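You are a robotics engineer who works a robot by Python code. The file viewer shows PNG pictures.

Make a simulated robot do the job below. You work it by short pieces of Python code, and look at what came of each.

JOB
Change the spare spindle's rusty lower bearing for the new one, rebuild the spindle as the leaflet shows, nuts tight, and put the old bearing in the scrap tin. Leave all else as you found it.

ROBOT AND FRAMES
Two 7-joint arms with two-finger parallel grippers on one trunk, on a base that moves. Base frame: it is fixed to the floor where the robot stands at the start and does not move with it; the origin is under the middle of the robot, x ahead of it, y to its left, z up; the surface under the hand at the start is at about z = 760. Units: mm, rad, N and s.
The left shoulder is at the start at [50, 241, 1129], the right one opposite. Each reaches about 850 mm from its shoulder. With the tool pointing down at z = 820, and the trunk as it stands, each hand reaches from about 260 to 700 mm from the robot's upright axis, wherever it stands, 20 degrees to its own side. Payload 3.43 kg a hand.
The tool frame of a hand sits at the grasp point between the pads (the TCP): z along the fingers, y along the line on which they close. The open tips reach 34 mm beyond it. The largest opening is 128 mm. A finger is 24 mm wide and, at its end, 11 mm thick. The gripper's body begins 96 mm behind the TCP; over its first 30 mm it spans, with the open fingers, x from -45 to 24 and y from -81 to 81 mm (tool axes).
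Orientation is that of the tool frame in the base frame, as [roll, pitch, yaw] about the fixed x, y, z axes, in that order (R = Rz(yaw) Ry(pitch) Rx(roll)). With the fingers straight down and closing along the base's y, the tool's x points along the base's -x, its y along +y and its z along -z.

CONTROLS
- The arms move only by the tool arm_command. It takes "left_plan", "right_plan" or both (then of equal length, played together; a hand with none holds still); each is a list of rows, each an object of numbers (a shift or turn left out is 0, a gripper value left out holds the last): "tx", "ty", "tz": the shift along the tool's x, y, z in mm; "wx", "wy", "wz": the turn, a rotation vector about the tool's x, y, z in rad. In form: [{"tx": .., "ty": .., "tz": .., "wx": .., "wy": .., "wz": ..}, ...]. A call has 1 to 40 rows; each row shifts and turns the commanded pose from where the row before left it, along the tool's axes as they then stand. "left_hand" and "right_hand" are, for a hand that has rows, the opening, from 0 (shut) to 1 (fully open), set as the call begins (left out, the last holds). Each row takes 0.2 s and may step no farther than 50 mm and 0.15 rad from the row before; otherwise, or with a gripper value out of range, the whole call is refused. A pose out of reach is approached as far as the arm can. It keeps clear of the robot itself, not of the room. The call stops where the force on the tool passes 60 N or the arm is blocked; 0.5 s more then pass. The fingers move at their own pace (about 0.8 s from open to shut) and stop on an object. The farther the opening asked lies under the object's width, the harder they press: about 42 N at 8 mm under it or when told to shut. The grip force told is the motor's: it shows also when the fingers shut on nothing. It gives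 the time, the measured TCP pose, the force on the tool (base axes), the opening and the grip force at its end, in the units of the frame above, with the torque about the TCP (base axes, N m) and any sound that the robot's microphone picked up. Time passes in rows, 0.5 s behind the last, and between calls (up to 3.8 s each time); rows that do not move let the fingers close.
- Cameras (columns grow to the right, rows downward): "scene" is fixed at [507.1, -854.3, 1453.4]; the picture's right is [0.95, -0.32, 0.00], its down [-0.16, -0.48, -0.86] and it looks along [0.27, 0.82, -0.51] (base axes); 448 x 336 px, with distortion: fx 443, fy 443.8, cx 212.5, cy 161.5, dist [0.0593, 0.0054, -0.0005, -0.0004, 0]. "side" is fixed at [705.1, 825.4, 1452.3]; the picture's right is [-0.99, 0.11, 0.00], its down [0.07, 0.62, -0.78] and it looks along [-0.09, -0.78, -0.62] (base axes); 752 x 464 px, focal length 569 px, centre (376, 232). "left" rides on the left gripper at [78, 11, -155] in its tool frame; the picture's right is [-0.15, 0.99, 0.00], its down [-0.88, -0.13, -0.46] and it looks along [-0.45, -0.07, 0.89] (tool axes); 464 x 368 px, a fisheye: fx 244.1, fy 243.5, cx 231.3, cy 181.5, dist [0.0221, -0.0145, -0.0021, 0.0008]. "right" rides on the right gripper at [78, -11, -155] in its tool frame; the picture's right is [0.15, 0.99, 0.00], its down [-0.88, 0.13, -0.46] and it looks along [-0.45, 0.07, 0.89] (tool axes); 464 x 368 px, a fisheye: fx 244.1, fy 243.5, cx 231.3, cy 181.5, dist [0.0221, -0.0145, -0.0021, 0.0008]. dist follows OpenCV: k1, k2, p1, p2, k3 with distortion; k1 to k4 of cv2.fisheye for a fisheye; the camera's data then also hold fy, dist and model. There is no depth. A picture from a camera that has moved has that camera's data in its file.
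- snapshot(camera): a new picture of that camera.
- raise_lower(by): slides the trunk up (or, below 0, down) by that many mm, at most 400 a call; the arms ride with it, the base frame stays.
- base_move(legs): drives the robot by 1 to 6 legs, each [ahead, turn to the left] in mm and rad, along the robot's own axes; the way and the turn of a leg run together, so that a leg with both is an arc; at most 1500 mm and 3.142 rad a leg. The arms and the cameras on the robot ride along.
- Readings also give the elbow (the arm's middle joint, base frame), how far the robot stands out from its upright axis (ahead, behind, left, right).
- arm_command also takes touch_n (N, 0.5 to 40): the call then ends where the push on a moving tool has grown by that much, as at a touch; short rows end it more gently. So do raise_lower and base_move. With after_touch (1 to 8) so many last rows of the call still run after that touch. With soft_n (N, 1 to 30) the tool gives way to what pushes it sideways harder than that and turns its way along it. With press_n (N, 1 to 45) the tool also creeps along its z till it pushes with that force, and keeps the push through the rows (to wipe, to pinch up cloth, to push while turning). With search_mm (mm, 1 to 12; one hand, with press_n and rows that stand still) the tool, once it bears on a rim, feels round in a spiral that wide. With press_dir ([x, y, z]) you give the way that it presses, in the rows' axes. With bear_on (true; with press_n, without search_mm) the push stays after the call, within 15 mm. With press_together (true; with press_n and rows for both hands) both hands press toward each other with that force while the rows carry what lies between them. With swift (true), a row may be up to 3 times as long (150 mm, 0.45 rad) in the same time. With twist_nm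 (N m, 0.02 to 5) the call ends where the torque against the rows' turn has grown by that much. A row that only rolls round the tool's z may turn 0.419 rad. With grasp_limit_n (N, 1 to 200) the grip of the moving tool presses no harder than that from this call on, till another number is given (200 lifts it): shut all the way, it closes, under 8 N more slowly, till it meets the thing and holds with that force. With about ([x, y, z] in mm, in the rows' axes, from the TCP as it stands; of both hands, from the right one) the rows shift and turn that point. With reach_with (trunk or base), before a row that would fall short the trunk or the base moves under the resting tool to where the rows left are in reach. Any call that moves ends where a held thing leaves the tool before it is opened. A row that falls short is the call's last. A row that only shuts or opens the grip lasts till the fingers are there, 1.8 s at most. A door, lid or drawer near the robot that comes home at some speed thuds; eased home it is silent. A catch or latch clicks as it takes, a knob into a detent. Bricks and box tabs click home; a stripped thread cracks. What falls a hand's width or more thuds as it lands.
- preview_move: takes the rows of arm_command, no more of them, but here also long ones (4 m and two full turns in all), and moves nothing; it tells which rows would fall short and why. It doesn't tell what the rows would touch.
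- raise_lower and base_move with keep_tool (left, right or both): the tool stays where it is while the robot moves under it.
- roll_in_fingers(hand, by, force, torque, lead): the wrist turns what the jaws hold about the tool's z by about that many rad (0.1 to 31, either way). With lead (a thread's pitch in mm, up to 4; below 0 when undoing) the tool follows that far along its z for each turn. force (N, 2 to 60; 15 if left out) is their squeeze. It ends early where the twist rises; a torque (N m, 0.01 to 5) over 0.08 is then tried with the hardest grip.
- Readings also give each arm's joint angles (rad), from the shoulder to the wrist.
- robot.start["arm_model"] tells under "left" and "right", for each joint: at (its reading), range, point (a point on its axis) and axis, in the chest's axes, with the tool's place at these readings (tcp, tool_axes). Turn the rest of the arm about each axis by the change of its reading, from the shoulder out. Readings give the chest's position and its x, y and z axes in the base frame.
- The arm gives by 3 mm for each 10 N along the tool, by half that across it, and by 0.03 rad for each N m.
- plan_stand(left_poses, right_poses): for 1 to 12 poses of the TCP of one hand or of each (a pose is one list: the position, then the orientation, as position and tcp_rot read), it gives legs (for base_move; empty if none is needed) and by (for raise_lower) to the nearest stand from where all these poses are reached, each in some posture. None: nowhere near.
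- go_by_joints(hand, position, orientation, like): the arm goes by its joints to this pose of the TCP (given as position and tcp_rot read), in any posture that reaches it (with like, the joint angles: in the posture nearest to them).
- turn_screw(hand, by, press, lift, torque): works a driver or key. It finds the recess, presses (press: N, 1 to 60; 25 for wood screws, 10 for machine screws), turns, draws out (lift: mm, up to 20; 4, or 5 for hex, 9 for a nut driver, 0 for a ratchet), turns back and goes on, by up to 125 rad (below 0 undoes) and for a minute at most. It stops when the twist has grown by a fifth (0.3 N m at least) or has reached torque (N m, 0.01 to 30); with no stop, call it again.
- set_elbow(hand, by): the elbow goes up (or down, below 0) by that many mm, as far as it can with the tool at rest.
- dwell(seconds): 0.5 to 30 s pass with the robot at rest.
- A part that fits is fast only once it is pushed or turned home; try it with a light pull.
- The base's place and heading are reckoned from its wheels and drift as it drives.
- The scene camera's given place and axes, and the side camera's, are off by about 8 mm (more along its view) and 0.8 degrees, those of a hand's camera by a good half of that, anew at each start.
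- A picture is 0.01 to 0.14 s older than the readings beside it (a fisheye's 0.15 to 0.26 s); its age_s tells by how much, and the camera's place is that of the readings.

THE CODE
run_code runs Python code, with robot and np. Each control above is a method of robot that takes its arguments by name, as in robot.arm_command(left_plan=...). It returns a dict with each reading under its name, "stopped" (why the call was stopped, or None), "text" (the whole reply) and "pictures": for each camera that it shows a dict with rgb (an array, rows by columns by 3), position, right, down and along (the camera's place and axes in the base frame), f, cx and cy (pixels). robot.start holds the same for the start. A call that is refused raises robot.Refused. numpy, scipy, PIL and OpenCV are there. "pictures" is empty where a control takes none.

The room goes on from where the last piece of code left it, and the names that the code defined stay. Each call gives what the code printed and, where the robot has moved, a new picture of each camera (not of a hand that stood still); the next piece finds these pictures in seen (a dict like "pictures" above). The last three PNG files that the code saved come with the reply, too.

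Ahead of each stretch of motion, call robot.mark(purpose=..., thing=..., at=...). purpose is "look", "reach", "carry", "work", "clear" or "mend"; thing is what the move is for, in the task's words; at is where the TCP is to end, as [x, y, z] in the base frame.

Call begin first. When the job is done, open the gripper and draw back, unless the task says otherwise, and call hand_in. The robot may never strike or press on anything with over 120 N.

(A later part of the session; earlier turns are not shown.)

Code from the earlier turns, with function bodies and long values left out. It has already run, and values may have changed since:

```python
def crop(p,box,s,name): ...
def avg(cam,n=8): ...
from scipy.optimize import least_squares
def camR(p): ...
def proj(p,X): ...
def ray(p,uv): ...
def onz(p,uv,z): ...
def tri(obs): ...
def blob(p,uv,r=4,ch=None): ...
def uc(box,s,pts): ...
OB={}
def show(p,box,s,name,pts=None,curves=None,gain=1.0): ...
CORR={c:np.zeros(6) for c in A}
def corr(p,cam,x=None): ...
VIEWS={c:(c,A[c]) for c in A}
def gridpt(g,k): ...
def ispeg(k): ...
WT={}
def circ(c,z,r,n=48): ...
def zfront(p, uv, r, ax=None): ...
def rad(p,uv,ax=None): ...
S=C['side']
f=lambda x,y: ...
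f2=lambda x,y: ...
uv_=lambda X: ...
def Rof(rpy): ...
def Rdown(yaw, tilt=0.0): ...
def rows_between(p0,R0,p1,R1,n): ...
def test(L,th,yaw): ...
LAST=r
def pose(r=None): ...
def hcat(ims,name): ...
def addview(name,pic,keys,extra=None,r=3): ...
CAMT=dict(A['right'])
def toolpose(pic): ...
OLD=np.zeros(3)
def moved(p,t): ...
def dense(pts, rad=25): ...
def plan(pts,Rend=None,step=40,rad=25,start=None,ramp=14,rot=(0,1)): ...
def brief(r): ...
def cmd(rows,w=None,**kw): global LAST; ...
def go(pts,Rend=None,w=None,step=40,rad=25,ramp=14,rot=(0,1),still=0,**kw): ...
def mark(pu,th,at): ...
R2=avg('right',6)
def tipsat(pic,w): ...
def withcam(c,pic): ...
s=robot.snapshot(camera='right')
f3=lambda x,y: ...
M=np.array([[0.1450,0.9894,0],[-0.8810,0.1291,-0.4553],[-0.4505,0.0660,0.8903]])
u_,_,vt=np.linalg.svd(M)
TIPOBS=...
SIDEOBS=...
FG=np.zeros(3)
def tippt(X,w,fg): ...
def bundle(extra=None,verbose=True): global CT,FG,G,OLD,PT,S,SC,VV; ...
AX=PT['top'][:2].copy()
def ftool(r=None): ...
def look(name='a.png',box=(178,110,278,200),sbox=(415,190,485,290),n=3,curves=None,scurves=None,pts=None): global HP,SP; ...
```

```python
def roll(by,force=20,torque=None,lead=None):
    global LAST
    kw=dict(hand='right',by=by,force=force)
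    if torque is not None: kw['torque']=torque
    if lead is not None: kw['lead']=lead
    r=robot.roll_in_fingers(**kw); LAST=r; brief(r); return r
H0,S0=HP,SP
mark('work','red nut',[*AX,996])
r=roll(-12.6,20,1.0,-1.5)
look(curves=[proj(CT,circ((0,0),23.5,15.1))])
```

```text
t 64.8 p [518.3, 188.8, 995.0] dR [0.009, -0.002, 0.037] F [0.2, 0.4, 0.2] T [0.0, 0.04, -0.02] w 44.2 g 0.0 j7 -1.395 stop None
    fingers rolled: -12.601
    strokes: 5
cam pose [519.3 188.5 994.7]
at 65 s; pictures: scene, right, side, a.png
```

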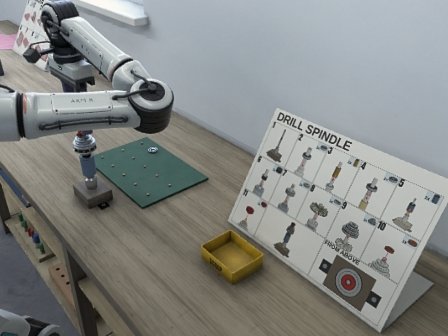

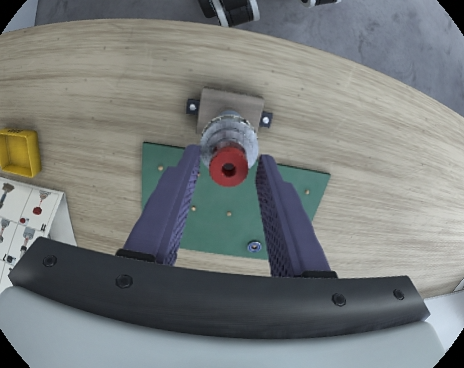

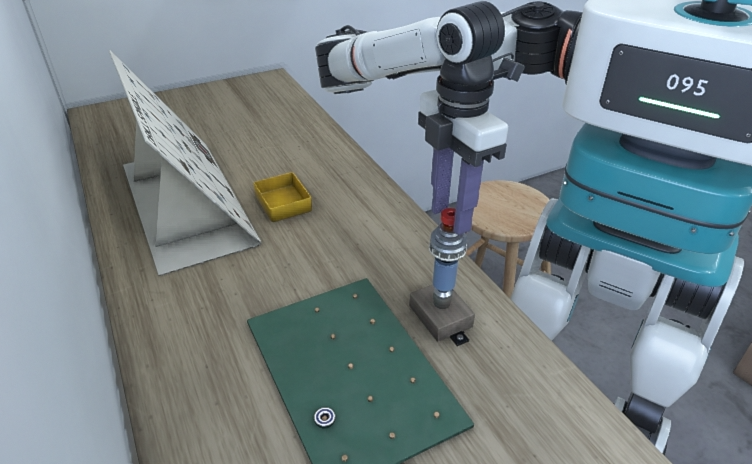

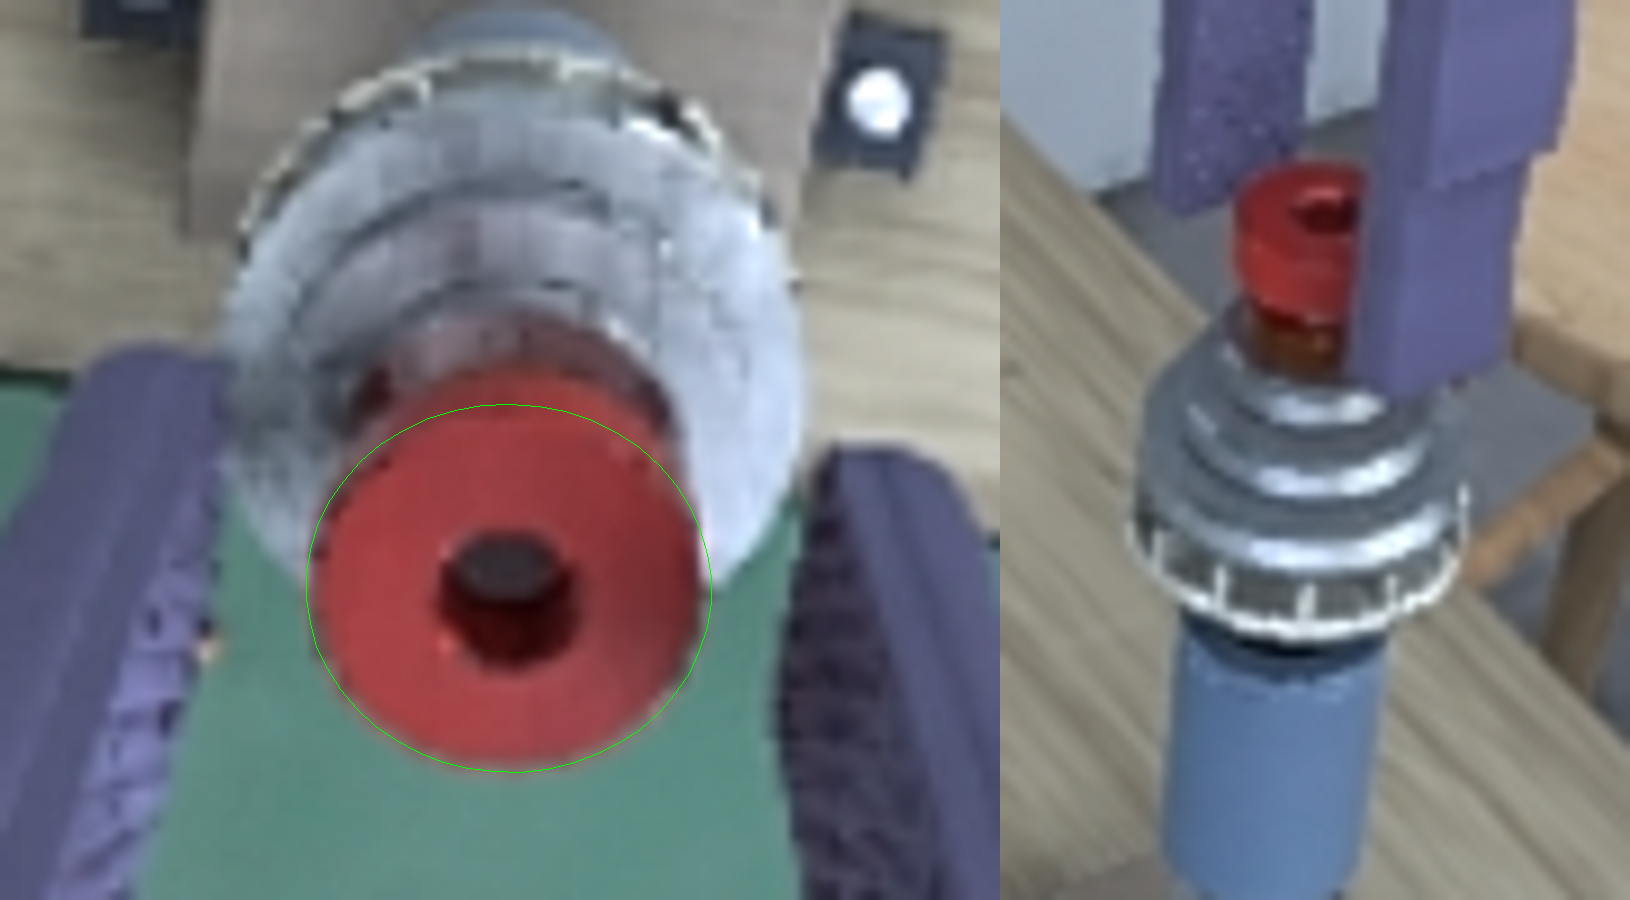

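```python
print(LAST['right_elbow'],LAST['right_joint angles'],LAST['chest position'])
mark('work','red nut',[*AX,1003])
r=roll(-31,20,1.0,-1.5); print(r['right_elbow'],r['right_joint angles'])
look(curves=[proj(CT,circ((0,0),23.5,15.1))])
```

```text
[650.0, -53.5, 1103.2] [1.379, 0.923, -0.976, 2.183, -1.412, 1.991, -1.395] [122.7, 58.5, 1130.1]
t 95.4 p [519.3, 187.6, 1001.4] dR [0.005, 0.004, 1.261] F [0.0, -0.6, 0.1] T [0.04, -0.01, -0.01] w 28.7 g 20.3 j7 -2.628 stop it has come off its thread and is still held
    fingers rolled: -7.505
    strokes: 3
    stopped: it has come off its thread and is still held
[649.5, -56.8, 1119.7] [1.456, 0.941, -1.045, 2.168, -1.374, 1.96, -2.628]
cam pose [ 518.9  190.  1001.8]
at 95 s; pictures: scene, right, side, a.png
```

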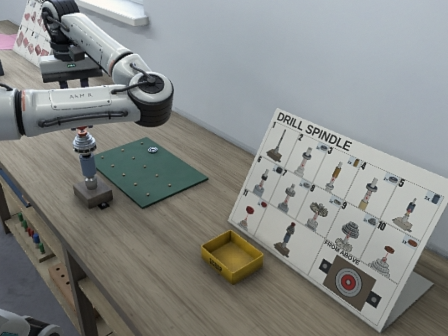

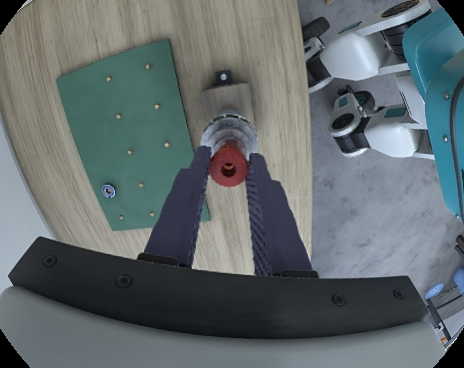

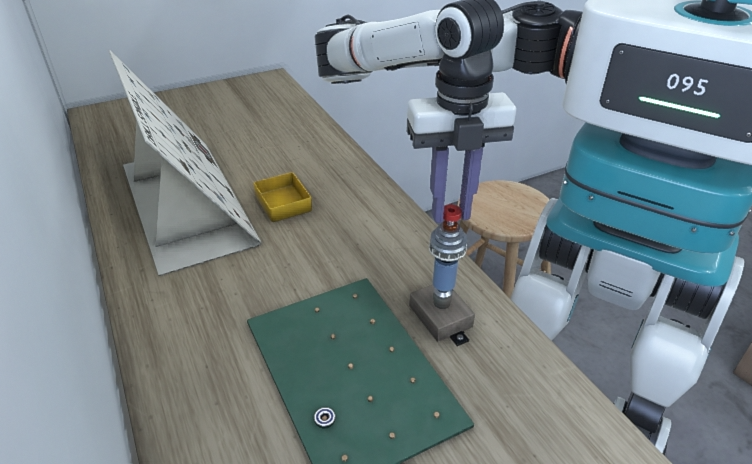

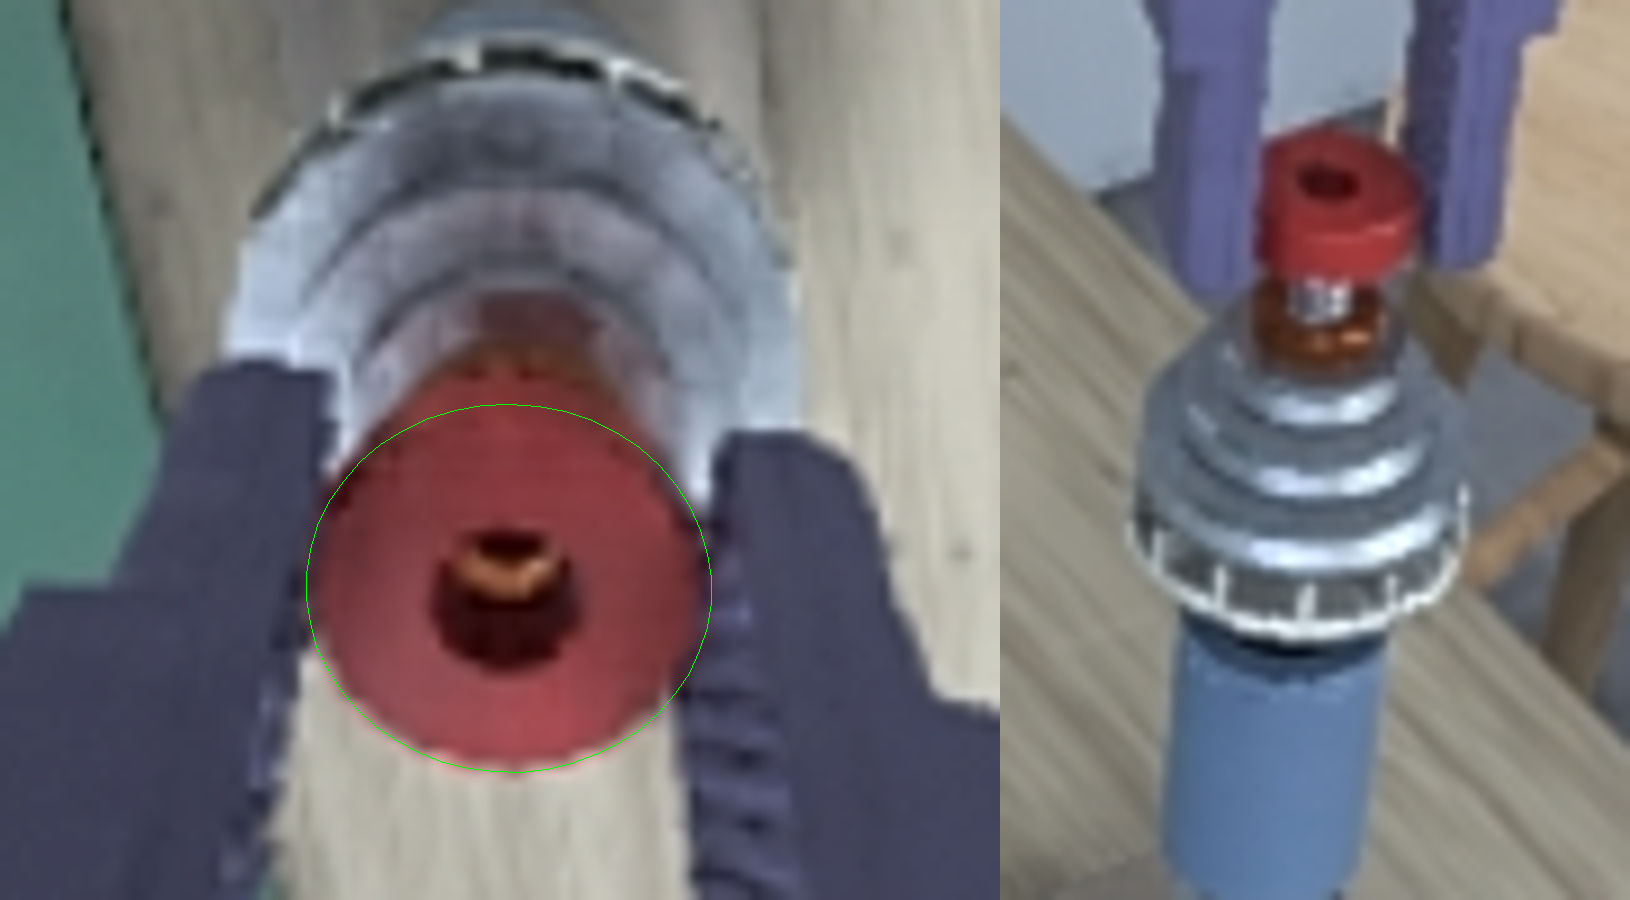

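```python
R3=avg('right',6); c3=corr(R3,'right')
addview('R3',R3,['a0','a1','a2','a3','a4','b0','b1','b2','b3','b4','c4'])
show(R3,(45,30,265,240),5,'a.png',list(proj(c3,[PT[k] for k in PT if not ispeg(k)]))+[o['R3'] for o in OB.values() if 'R3' in o])
print([(k,(OB[k]['R3']-proj(c3,PT[k])[0]).round(1).tolist()) for k in OB if 'R3' in OB[k]])
```

```text
[('a0', [0.3, 1.4]), ('a1', [0.2, 1.3]), ('a2', [0.2, 1.3]), ('a3', [3.4, 1.4]), ('a4', [-3.9, -3.8]), ('b0', [0.6, 1.5]), ('b1', [0.4, 1.5]), ('b2', [0.6, 1.1]), ('b3', [0.5, 1.0]), ('b4', [0.6, 1.0]), ('c4', [0.5, 1.0])]
at 95 s; pictures: a.png
```

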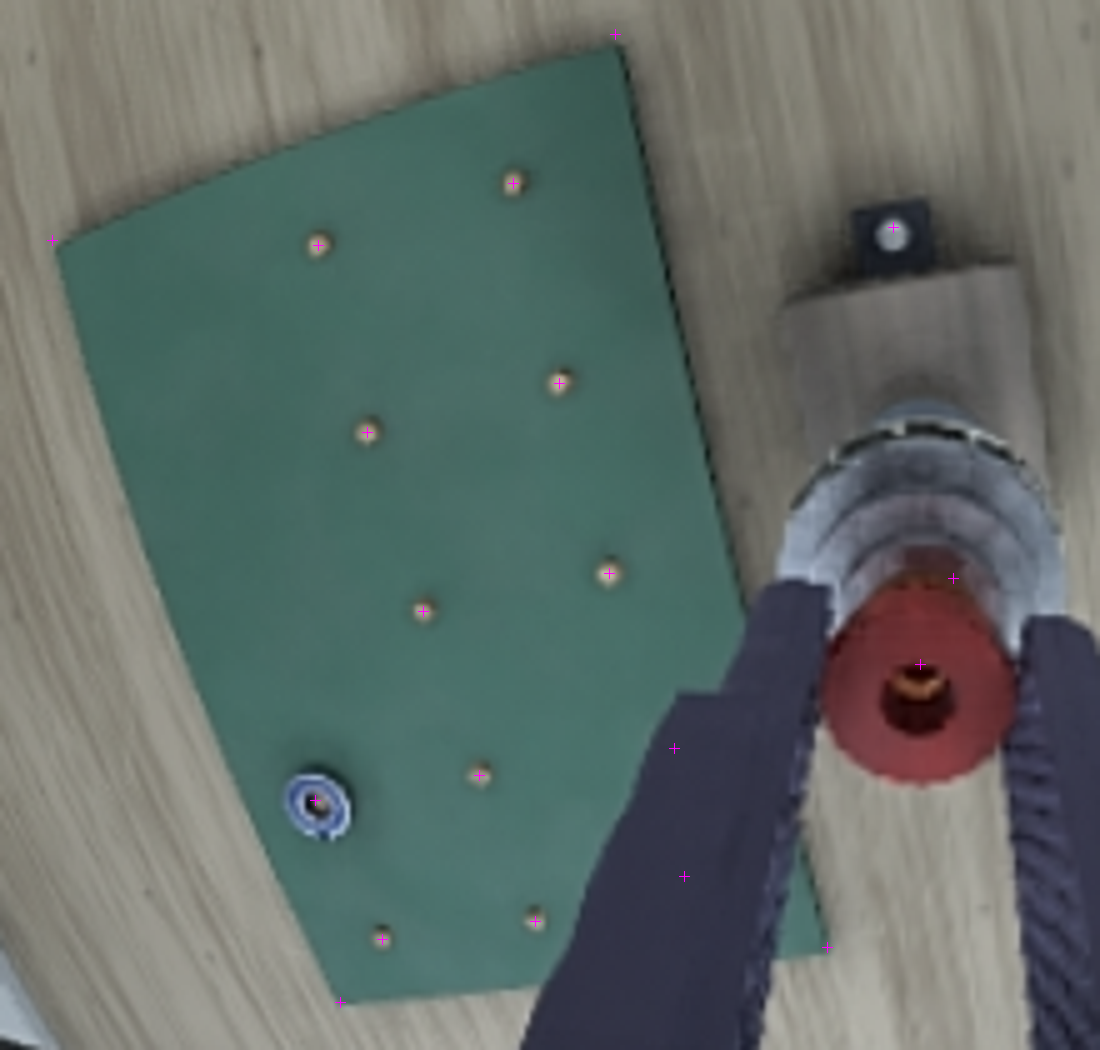

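```python
del OB['a3']['R3'],OB['a4']['R3']
f4=lambda x,y: uc((45,30),5,(x,y))
for k,xy in dict(s0=(892,234),m00=(617,42),m10=(55,248),m11=(342,1006),m01=(828,952)).items(): OB[k]['R3']=f4(*xy)
bundle()
PG={k:gridpt(G,k) for k in ['a0','a1','a2','a3','a4','b0','b1','b2','b3','b4','c3','c4']}
ZM=PT['m00'][2]; AX=PT['top'][:2].copy()
p,R=pose(); t=[*PG['b2'][:2],ZM+34+30]
mark('carry','red nut',[*PG['b2'][:2],ZM+34])
go([p+[0,0,30],[*PG['b2'][:2],990],t],rad=[18,90],rot=(0.06,0.6),step=45); print(LAST['right_elbow'],LAST['chest position'])
```

```text
cost 30.9 304 old [-0.137  0.523  0.001] fg [-0.5   0.46  0.  ]
grid [655.964, 136.771, 772.577, 0.361, 69.624, 64.731] [0.97 0.92 1.54 0.   0.31 0.24]
scene [ 1.8  0.1 13.3] [-0.12 -0.07  0.33]
side [ 3.2 -4.1 -0.6] [-0.07  0.15  0.03]
left [ 0.5  1.3 -7.7] [ 0.15 -0.09  0.03]
right [ 1.7 -2.8 13.3] [-0.31  0.04 -0.09]
top [518.9 189.2 969.1] [0.6 0.7 1.1]
s1 [498.8 242.6 767.6] [0.7 0.8 1.6]
s0 [539.1 135.7 767.5] [0.8 0.9 1.6]
nb [718.  367.4 775.8] [1.4 1.2 1.8]
m00 [631.9  89.6 767.5] [1.  1.  1.6]
m10 [835.5 167.5 767.5] [1.6 1.2 1.6]
m01 [515.6 397.1 767.6] [0.9 1.  1.6]
m11 [718.9 474.7 767.6] [1.5 1.4 1.6]
big []
tips [[0.3, 0.6], [-0.1, -0.1], [0.1, 0.1], [-0.1, 0.1], [0.1, -0.3], [-0.2, -0.1], [0.1, -0.2], [-0.4, 0.2]] [[0.0, -0.1], [0.1, 0.3], [0.4, 0.1], [-0.0, -0.3], [-0.3, -0.1]]
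R1 [ 438.4  363.9 1114. ] [0.5 0.8 0.5] top in tool [  85.25 -173.08  143.96]
R2 [ 517.   190.2 1024.7] [-0.5  0.2 -0.6] top in tool [-1.65 -1.56 55.52]
R3 [ 519.1  189.1 1002.3] [ 0.2 -0.9  0.5] top in tool [-2.000e-02  4.000e-02  3.318e+01]
t 99.5 p [675.2, 284.2, 830.5] dR [-0.001, -0.007, 0.001] F [0.1, 0.1, 0.0] T [0.02, 0.0, -0.03] w 28.7 g 20.3 j7 -1.958 stop None
    right joints allow a turn about the tool's z of: [4.887, -1.047]
[645.7, -16.0, 1097.2] [121.7, 56.6, 1128.8]
at 100 s; pictures: scene, right, side
```

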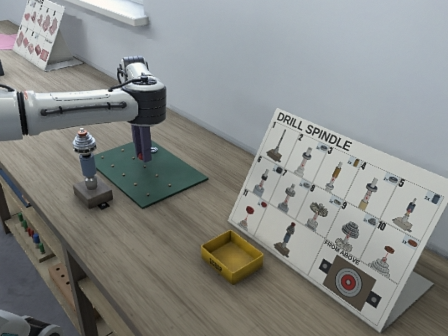

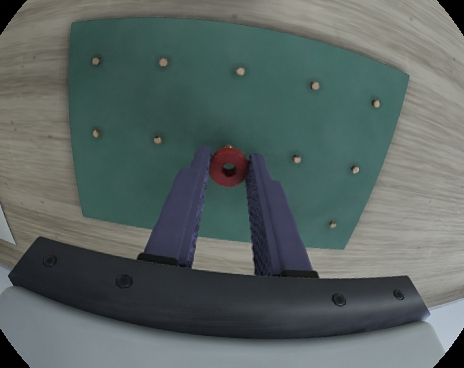

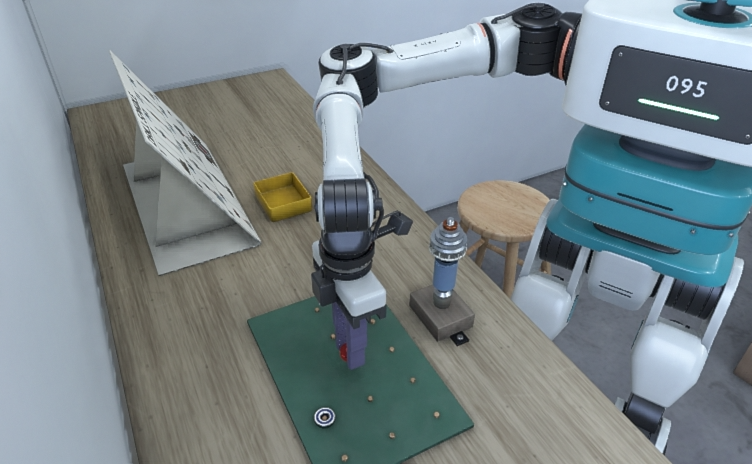

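```python
R4=avg('right',4)
addview('R4',R4,['a0','a1','a2','a3','a4','b0','b1','b3','b4','c4'],r=6)
show(R4,(60,10,420,260),4,'a.png',[o['R4'] for o in OB.values() if 'R4' in o])
bundle()
def intool(v,X):
    c=VV[v]; return CT['position']+camR(CT).T@(camR(c)@(np.array(X)-c['position']))
print('b2 in tool',intool('R4',gridpt(G,'b2')), 'up in tool',camR(CT).T@camR(VV['R4'])@[0,0,1])
SP=avg('side',6); SCP=avg('scene',6)
hcat([show(SP,(425,205,475,265),15,None),show(SCP,(68,120,102,160),22.5,None)],'b.png')
```

```text
cost 36.9 330 old [-0.445 -0.37   0.001] fg [-0.47  0.59  0.01]
grid [656.207, 136.333, 770.491, 0.361, 69.897, 64.951] [0.94 0.72 1.52 0.   0.28 0.23]
scene [2.9 0.4 9.9] [-0.16 -0.07  0.33]
side [ 2.4 -3.8 -3.6] [-0.13  0.18  0.  ]
left [ 1.4  1.1 -7.9] [ 0.19 -0.05  0.02]
right [ 1.6 -2.5 12.8] [-0.25  0.05 -0.08]
top [518.7 189.  968.2] [0.7 0.6 1.1]
s1 [498.4 242.5 765.7] [0.7 0.7 1.6]
s0 [538.8 135.2 765.6] [0.8 0.7 1.6]
nb [718.4 367.8 773.7] [1.3 1.1 1.7]
m00 [632.1  88.9 765.5] [1.  0.9 1.6]
m10 [836.5 167.2 765.3] [1.5 1.  1.6]
m01 [515.2 397.5 765.6] [0.8 0.9 1.6]
m11 [719.3 475.5 765.5] [1.3 1.3 1.6]
big []
tips [[0.4, 0.6], [-0.1, -0.1], [0.0, 0.1], [-0.2, 0.1], [0.1, -0.4], [-0.3, -0.2], [0.2, -0.2], [-0.3, 0.2]] [[0.1, -0.1], [0.1, 0.3], [0.3, -0.0], [0.0, -0.4], [-0.3, -0.2]]
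R1 [ 438.   364.1 1113.7] [0.2 1.1 0.3] top in tool [  85.62 -173.63  144.46]
R2 [ 516.8  190.  1023.9] [-0.7  0.  -1.3] top in tool [-1.66 -1.58 55.7 ]
R3 [ 518.8  189.  1001.7] [-0.  -0.9 -0.2] top in tool [ 1.500e-01 -3.000e-02  3.345e+01]
R4 [675.9 284.  835.1] [0.5 0.  2.2] top in tool [ 179.92  -33.49 -134.07]
b2 in tool [ 1.0639167  -1.05919264 64.59470642] up in tool [-0.00573817 -0.00348074 -0.99997748]
at 100 s; pictures: a.png, b.png
```

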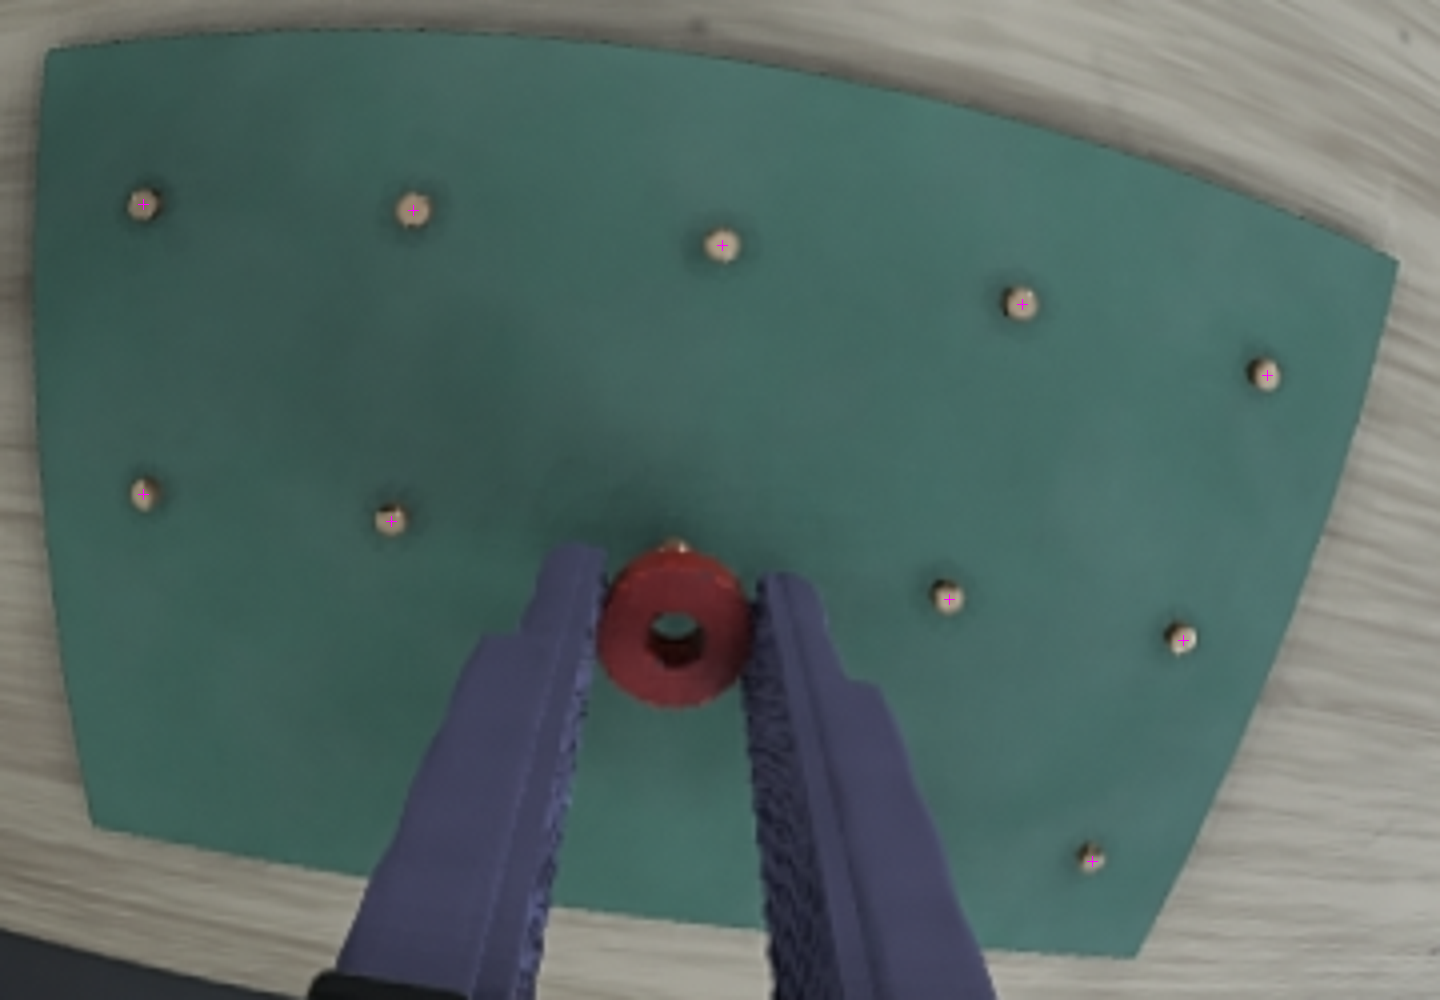

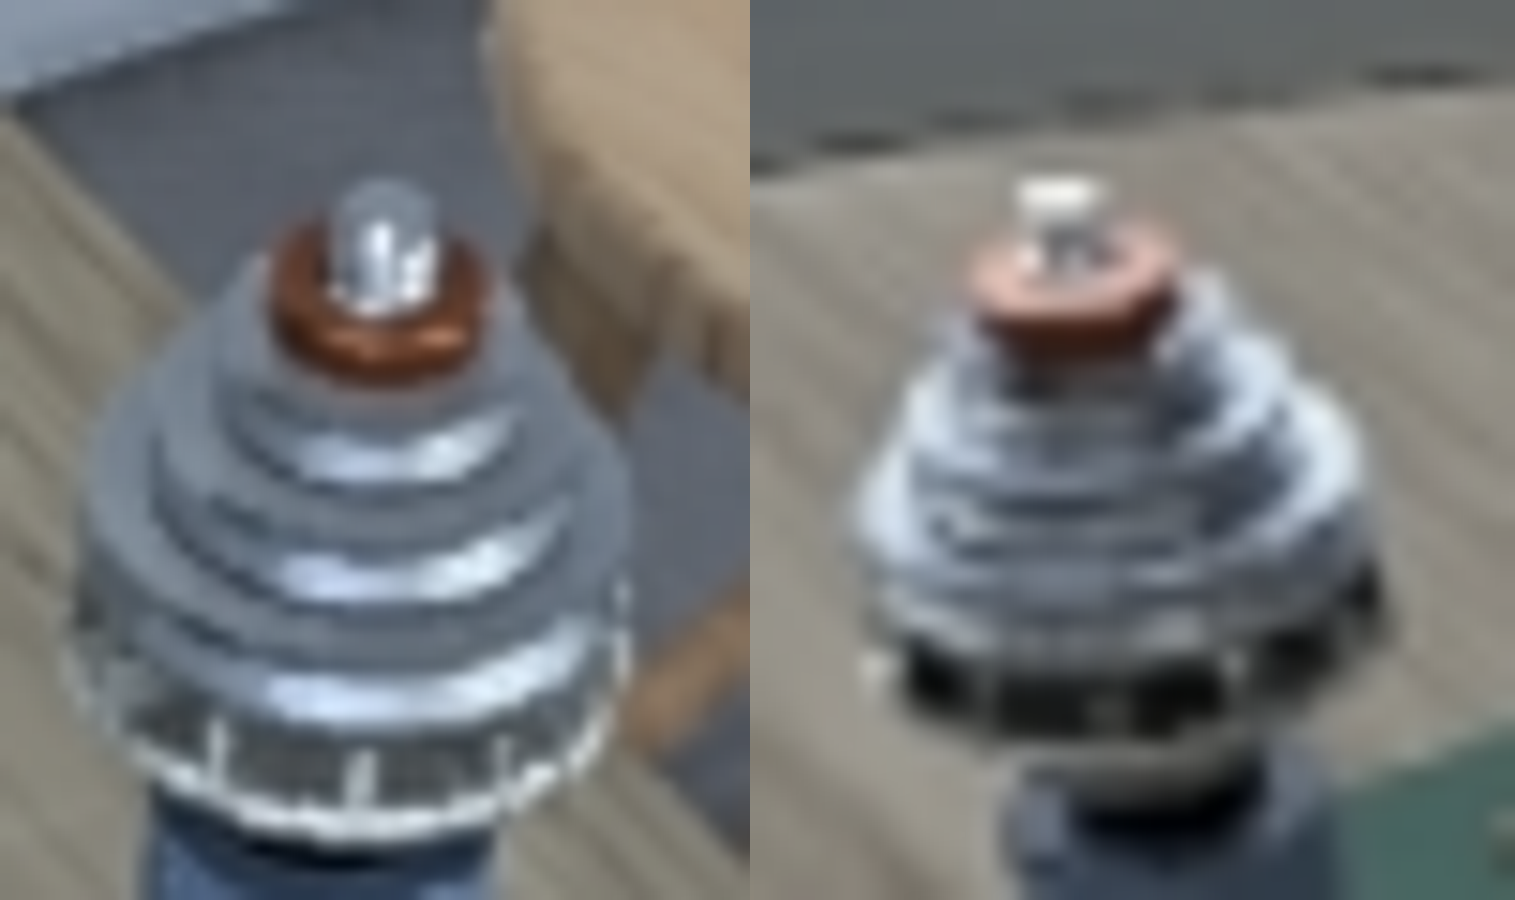

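```python
mark('carry','red nut',[*PG['b2'][:2],801])
r=cmd([dict(tx=1.06,ty=-1.06,tz=14),dict(tz=12),dict(tz=4),dict(tz=2),dict(tz=2),dict(tz=2),dict(tz=2)],touch_n=4)
print(ftool())
look(sbox=(315,320,395,400))
```

```text
t 101.5 p [673.9, 281.9, 803.7] dR [-0.001, -0.007, 0.001] F [-0.3, -0.8, 0.8] T [-0.01, -0.04, 0.0] w 28.7 g 20.1 j7 -1.96 stop stopped in row 4 (right hand): the force on the tool changed by as much as was asked; the commanded pose now lies on the row's line, as far along as the tool got
    right joints allow a turn about the tool's z of: [4.887, -1.047]
    stopped in row 4 (right hand): the force on the tool changed by as much as was asked; the commanded pose now lies on the row's line, as far along as the tool got
(array([ 0.6, -0.6, -0.8]), array([ 0.023, -0.034, -0.   ]))
cam pose [674.3 281.3 803.9]
at 102 s; pictures: scene, right, side, a.png
```

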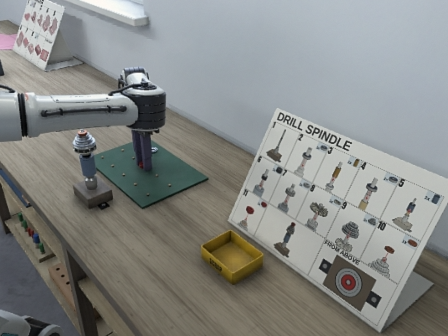

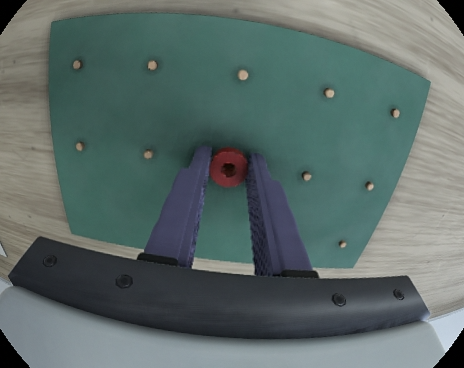

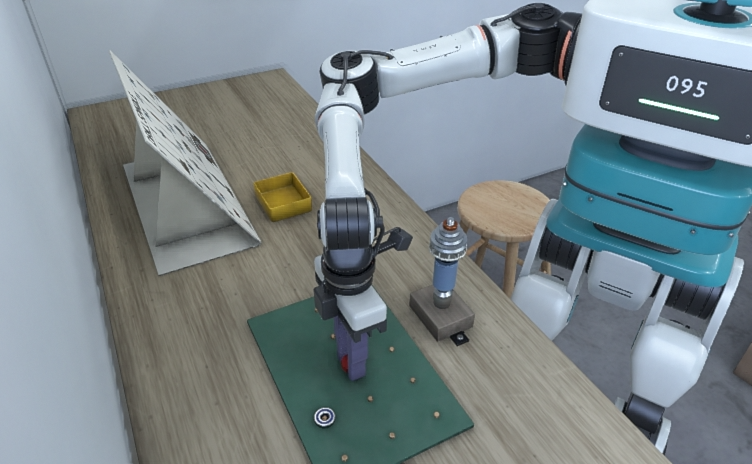

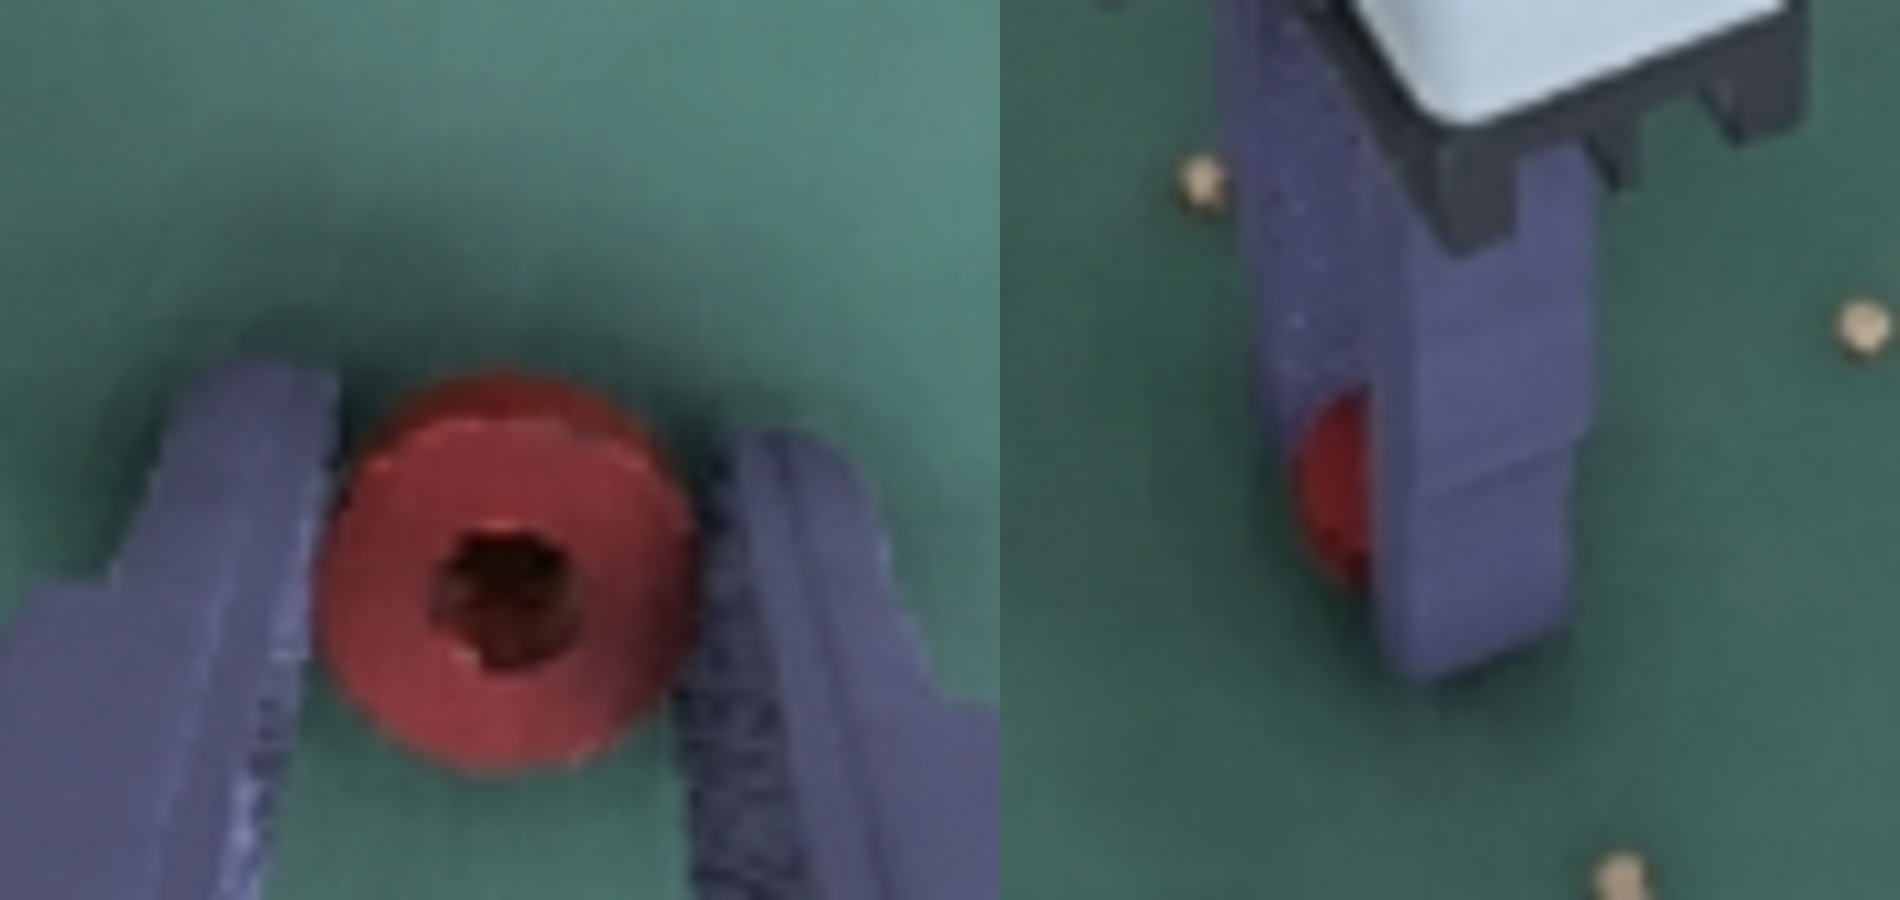

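```python
def matfit(pic,keys,r=6,verbose=True):
    c=corr(pic,'right'); P3=np.array([gridpt(G,k) for k in keys]); u0=proj(c,P3)
    ok=[i for i,u in enumerate(u0) if 12<u[0]<452 and 10<u[1]<300]; P3=P3[ok]; keys=[keys[i] for i in ok]
    uv=np.array([blob(pic,u,r) for u in u0[ok]])
    def res(x): return np.r_[((proj(corr(c,'right',x),P3)-uv)/0.25).ravel(),x/[2,2,2,.003,.003,.003]]
    s=least_squares(res,np.zeros(6),loss='cauchy',x_scale=[1,1,1,.003,.003,.003]); c2=corr(c,'right',s.x)
    if verbose: print('matfit res',dict(zip(keys,np.abs(proj(c2,P3)-uv).max(1).round(1).tolist())))
    return c2
def totool(c,X): return CT['position']+camR(CT).T@(camR(c)@(np.array(X)-c['position']))
FREE=['a0','a1','a2','a3','a4','b0','b1','b3','b4','c4']
c=matfit(HP,FREE); print(totool(c,gridpt(G,'b2')), 'tcp',(c['position']-camR(c).T@camR(CT)@CT['position']).round(1),gridpt(G,'b2'))
show(HP,(205,140,255,195),18,'a.png',[proj(c,gridpt(G,'b2'))[0]],[proj(c,circ(gridpt(G,'b2'),G[2],3.5)),proj(CT,circ((0,0),23.5,15.1)),proj(CT,circ((0,0),23.5,5.3))],gain=2.2)
show(HP,(290,80,420,200),9,'b.png',None,[proj(c,circ(gridpt(G,k),z,3.5)) for k in FREE for z in(G[2],G[2]-5)],gain=1.4)
```

```text
matfit res {'a0': 0.0, 'a1': 0.0, 'a2': 0.3, 'a3': 0.2, 'a4': 0.1, 'b0': 0.2, 'b1': 0.2, 'b3': 0.3, 'b4': 0.1, 'c4': 0.1}
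[-0.79312447 -0.0506356  32.47864931] tcp [674.7 282.3 803. ] [675.71097754 282.55154724 770.4910805 ]
at 102 s; pictures: a.png, b.png
```

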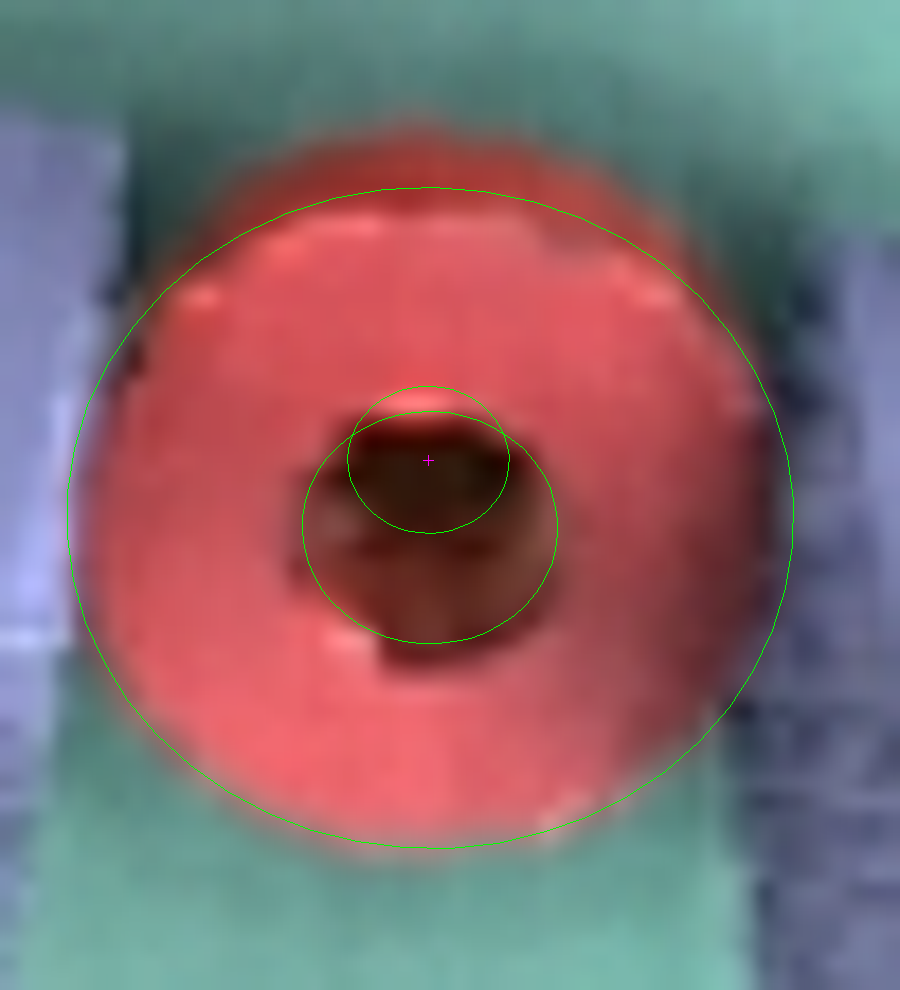

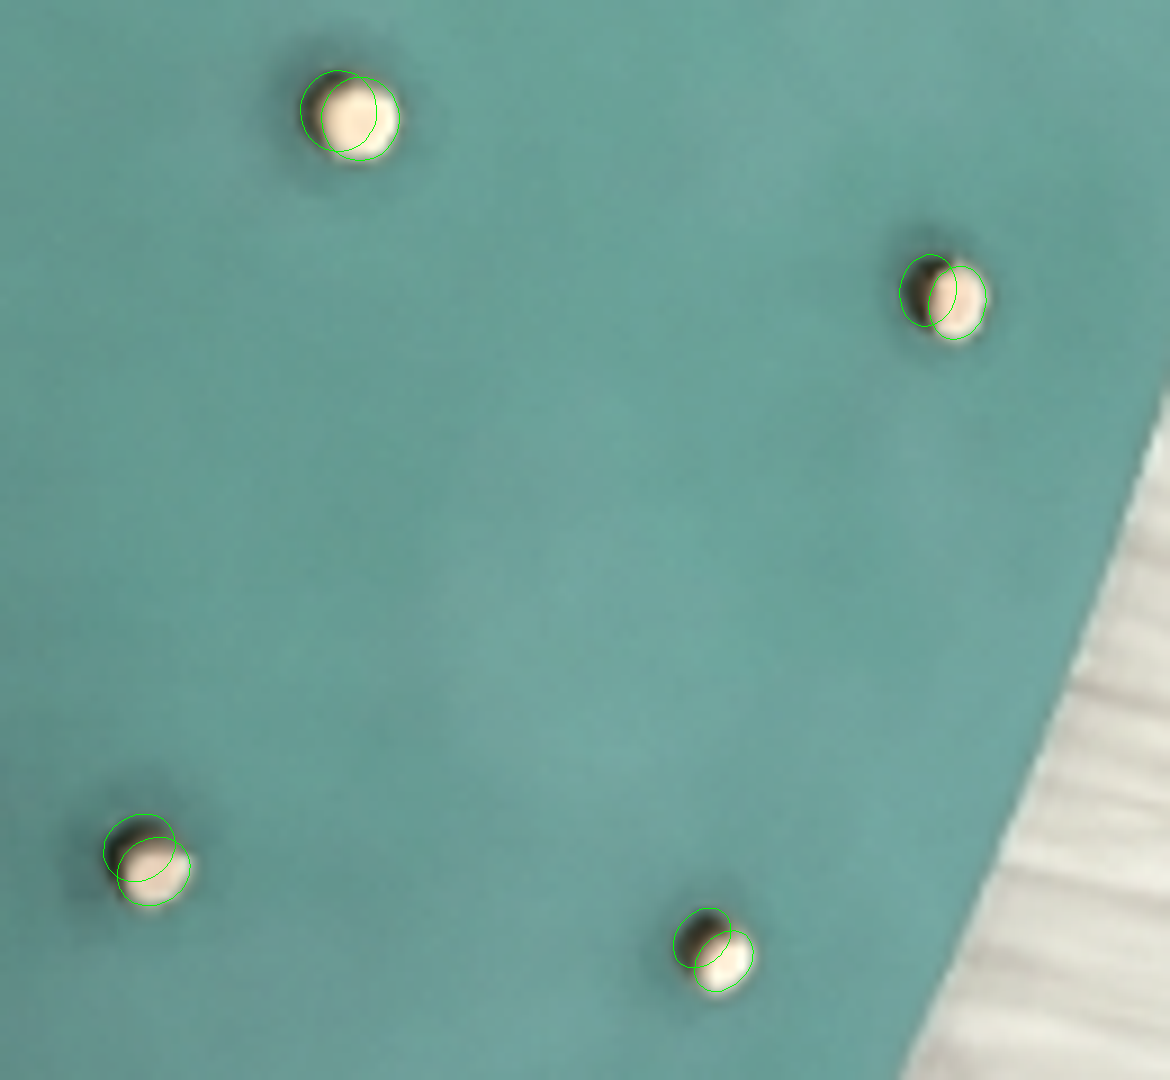

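```python
PARK={'red':dict(peg='b2',t=totool(c,gridpt(G,'b2')),p=toolpose(HP)[0])}
AX=PT['top'][:2].copy(); ZM=G[2]-5
g=lambda x,y: uc((425,205),15,(x,y))
print('shaft top',rad(S,g(383,205)),'cu front bottom',zfront(S,g(375,392),11),'cu front top',zfront(S,g(378,342),11),'cu sides',rad(S,g(268,280)),rad(S,g(492,285)),'shaft',rad(S,g(330,250)),rad(S,g(437,250)),'shaft foot',zfront(S,g(380,317),5),'pulley top front',zfront(S,g(370,440),15))
p,R=pose()
mark('clear','red nut',p+[0,0,30])
cmd([dict(tz=0)],w=40)
mark('reach','copper nut',[*AX,982])
go([[p[0],p[1],1025],[*AX,1025],[*AX,1005]],w=36,rad=[70,15],step=45)
look()
```

```text
shaft top (0.3, np.float64(962.8)) cu front bottom 948.607948588984 cu front top 954.6879529076166 cu sides (10.6, np.float64(952.5)) (-10.9, np.float64(954.7)) shaft (4.9, np.float64(956.8)) (-5.3, np.float64(958.1)) shaft foot 953.0991136189919 pulley top front 945.8658845748957
t 102.3 p [673.9, 281.8, 803.7] dR [-0.001, -0.007, 0.001] F [0.1, 0.3, -0.3] T [-0.01, 0.0, -0.01] w 39.6 g 0.0 j7 -1.96 stop None
    right joints allow a turn about the tool's z of: [4.887, -1.047]
t 104.9 p [520.9, 189.0, 1006.2] dR [-0.0, 0.002, 0.003] F [-0.2, -0.1, -0.2] T [0.01, 0.02, 0.02] w 35.4 g 0.0 j7 -1.419 stop None
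    right joints allow a turn about the tool's z of: [4.538, -1.571]
cam pose [ 519.4  188.6 1006.8]
at 105 s; pictures: scene, right, side, a.png
```

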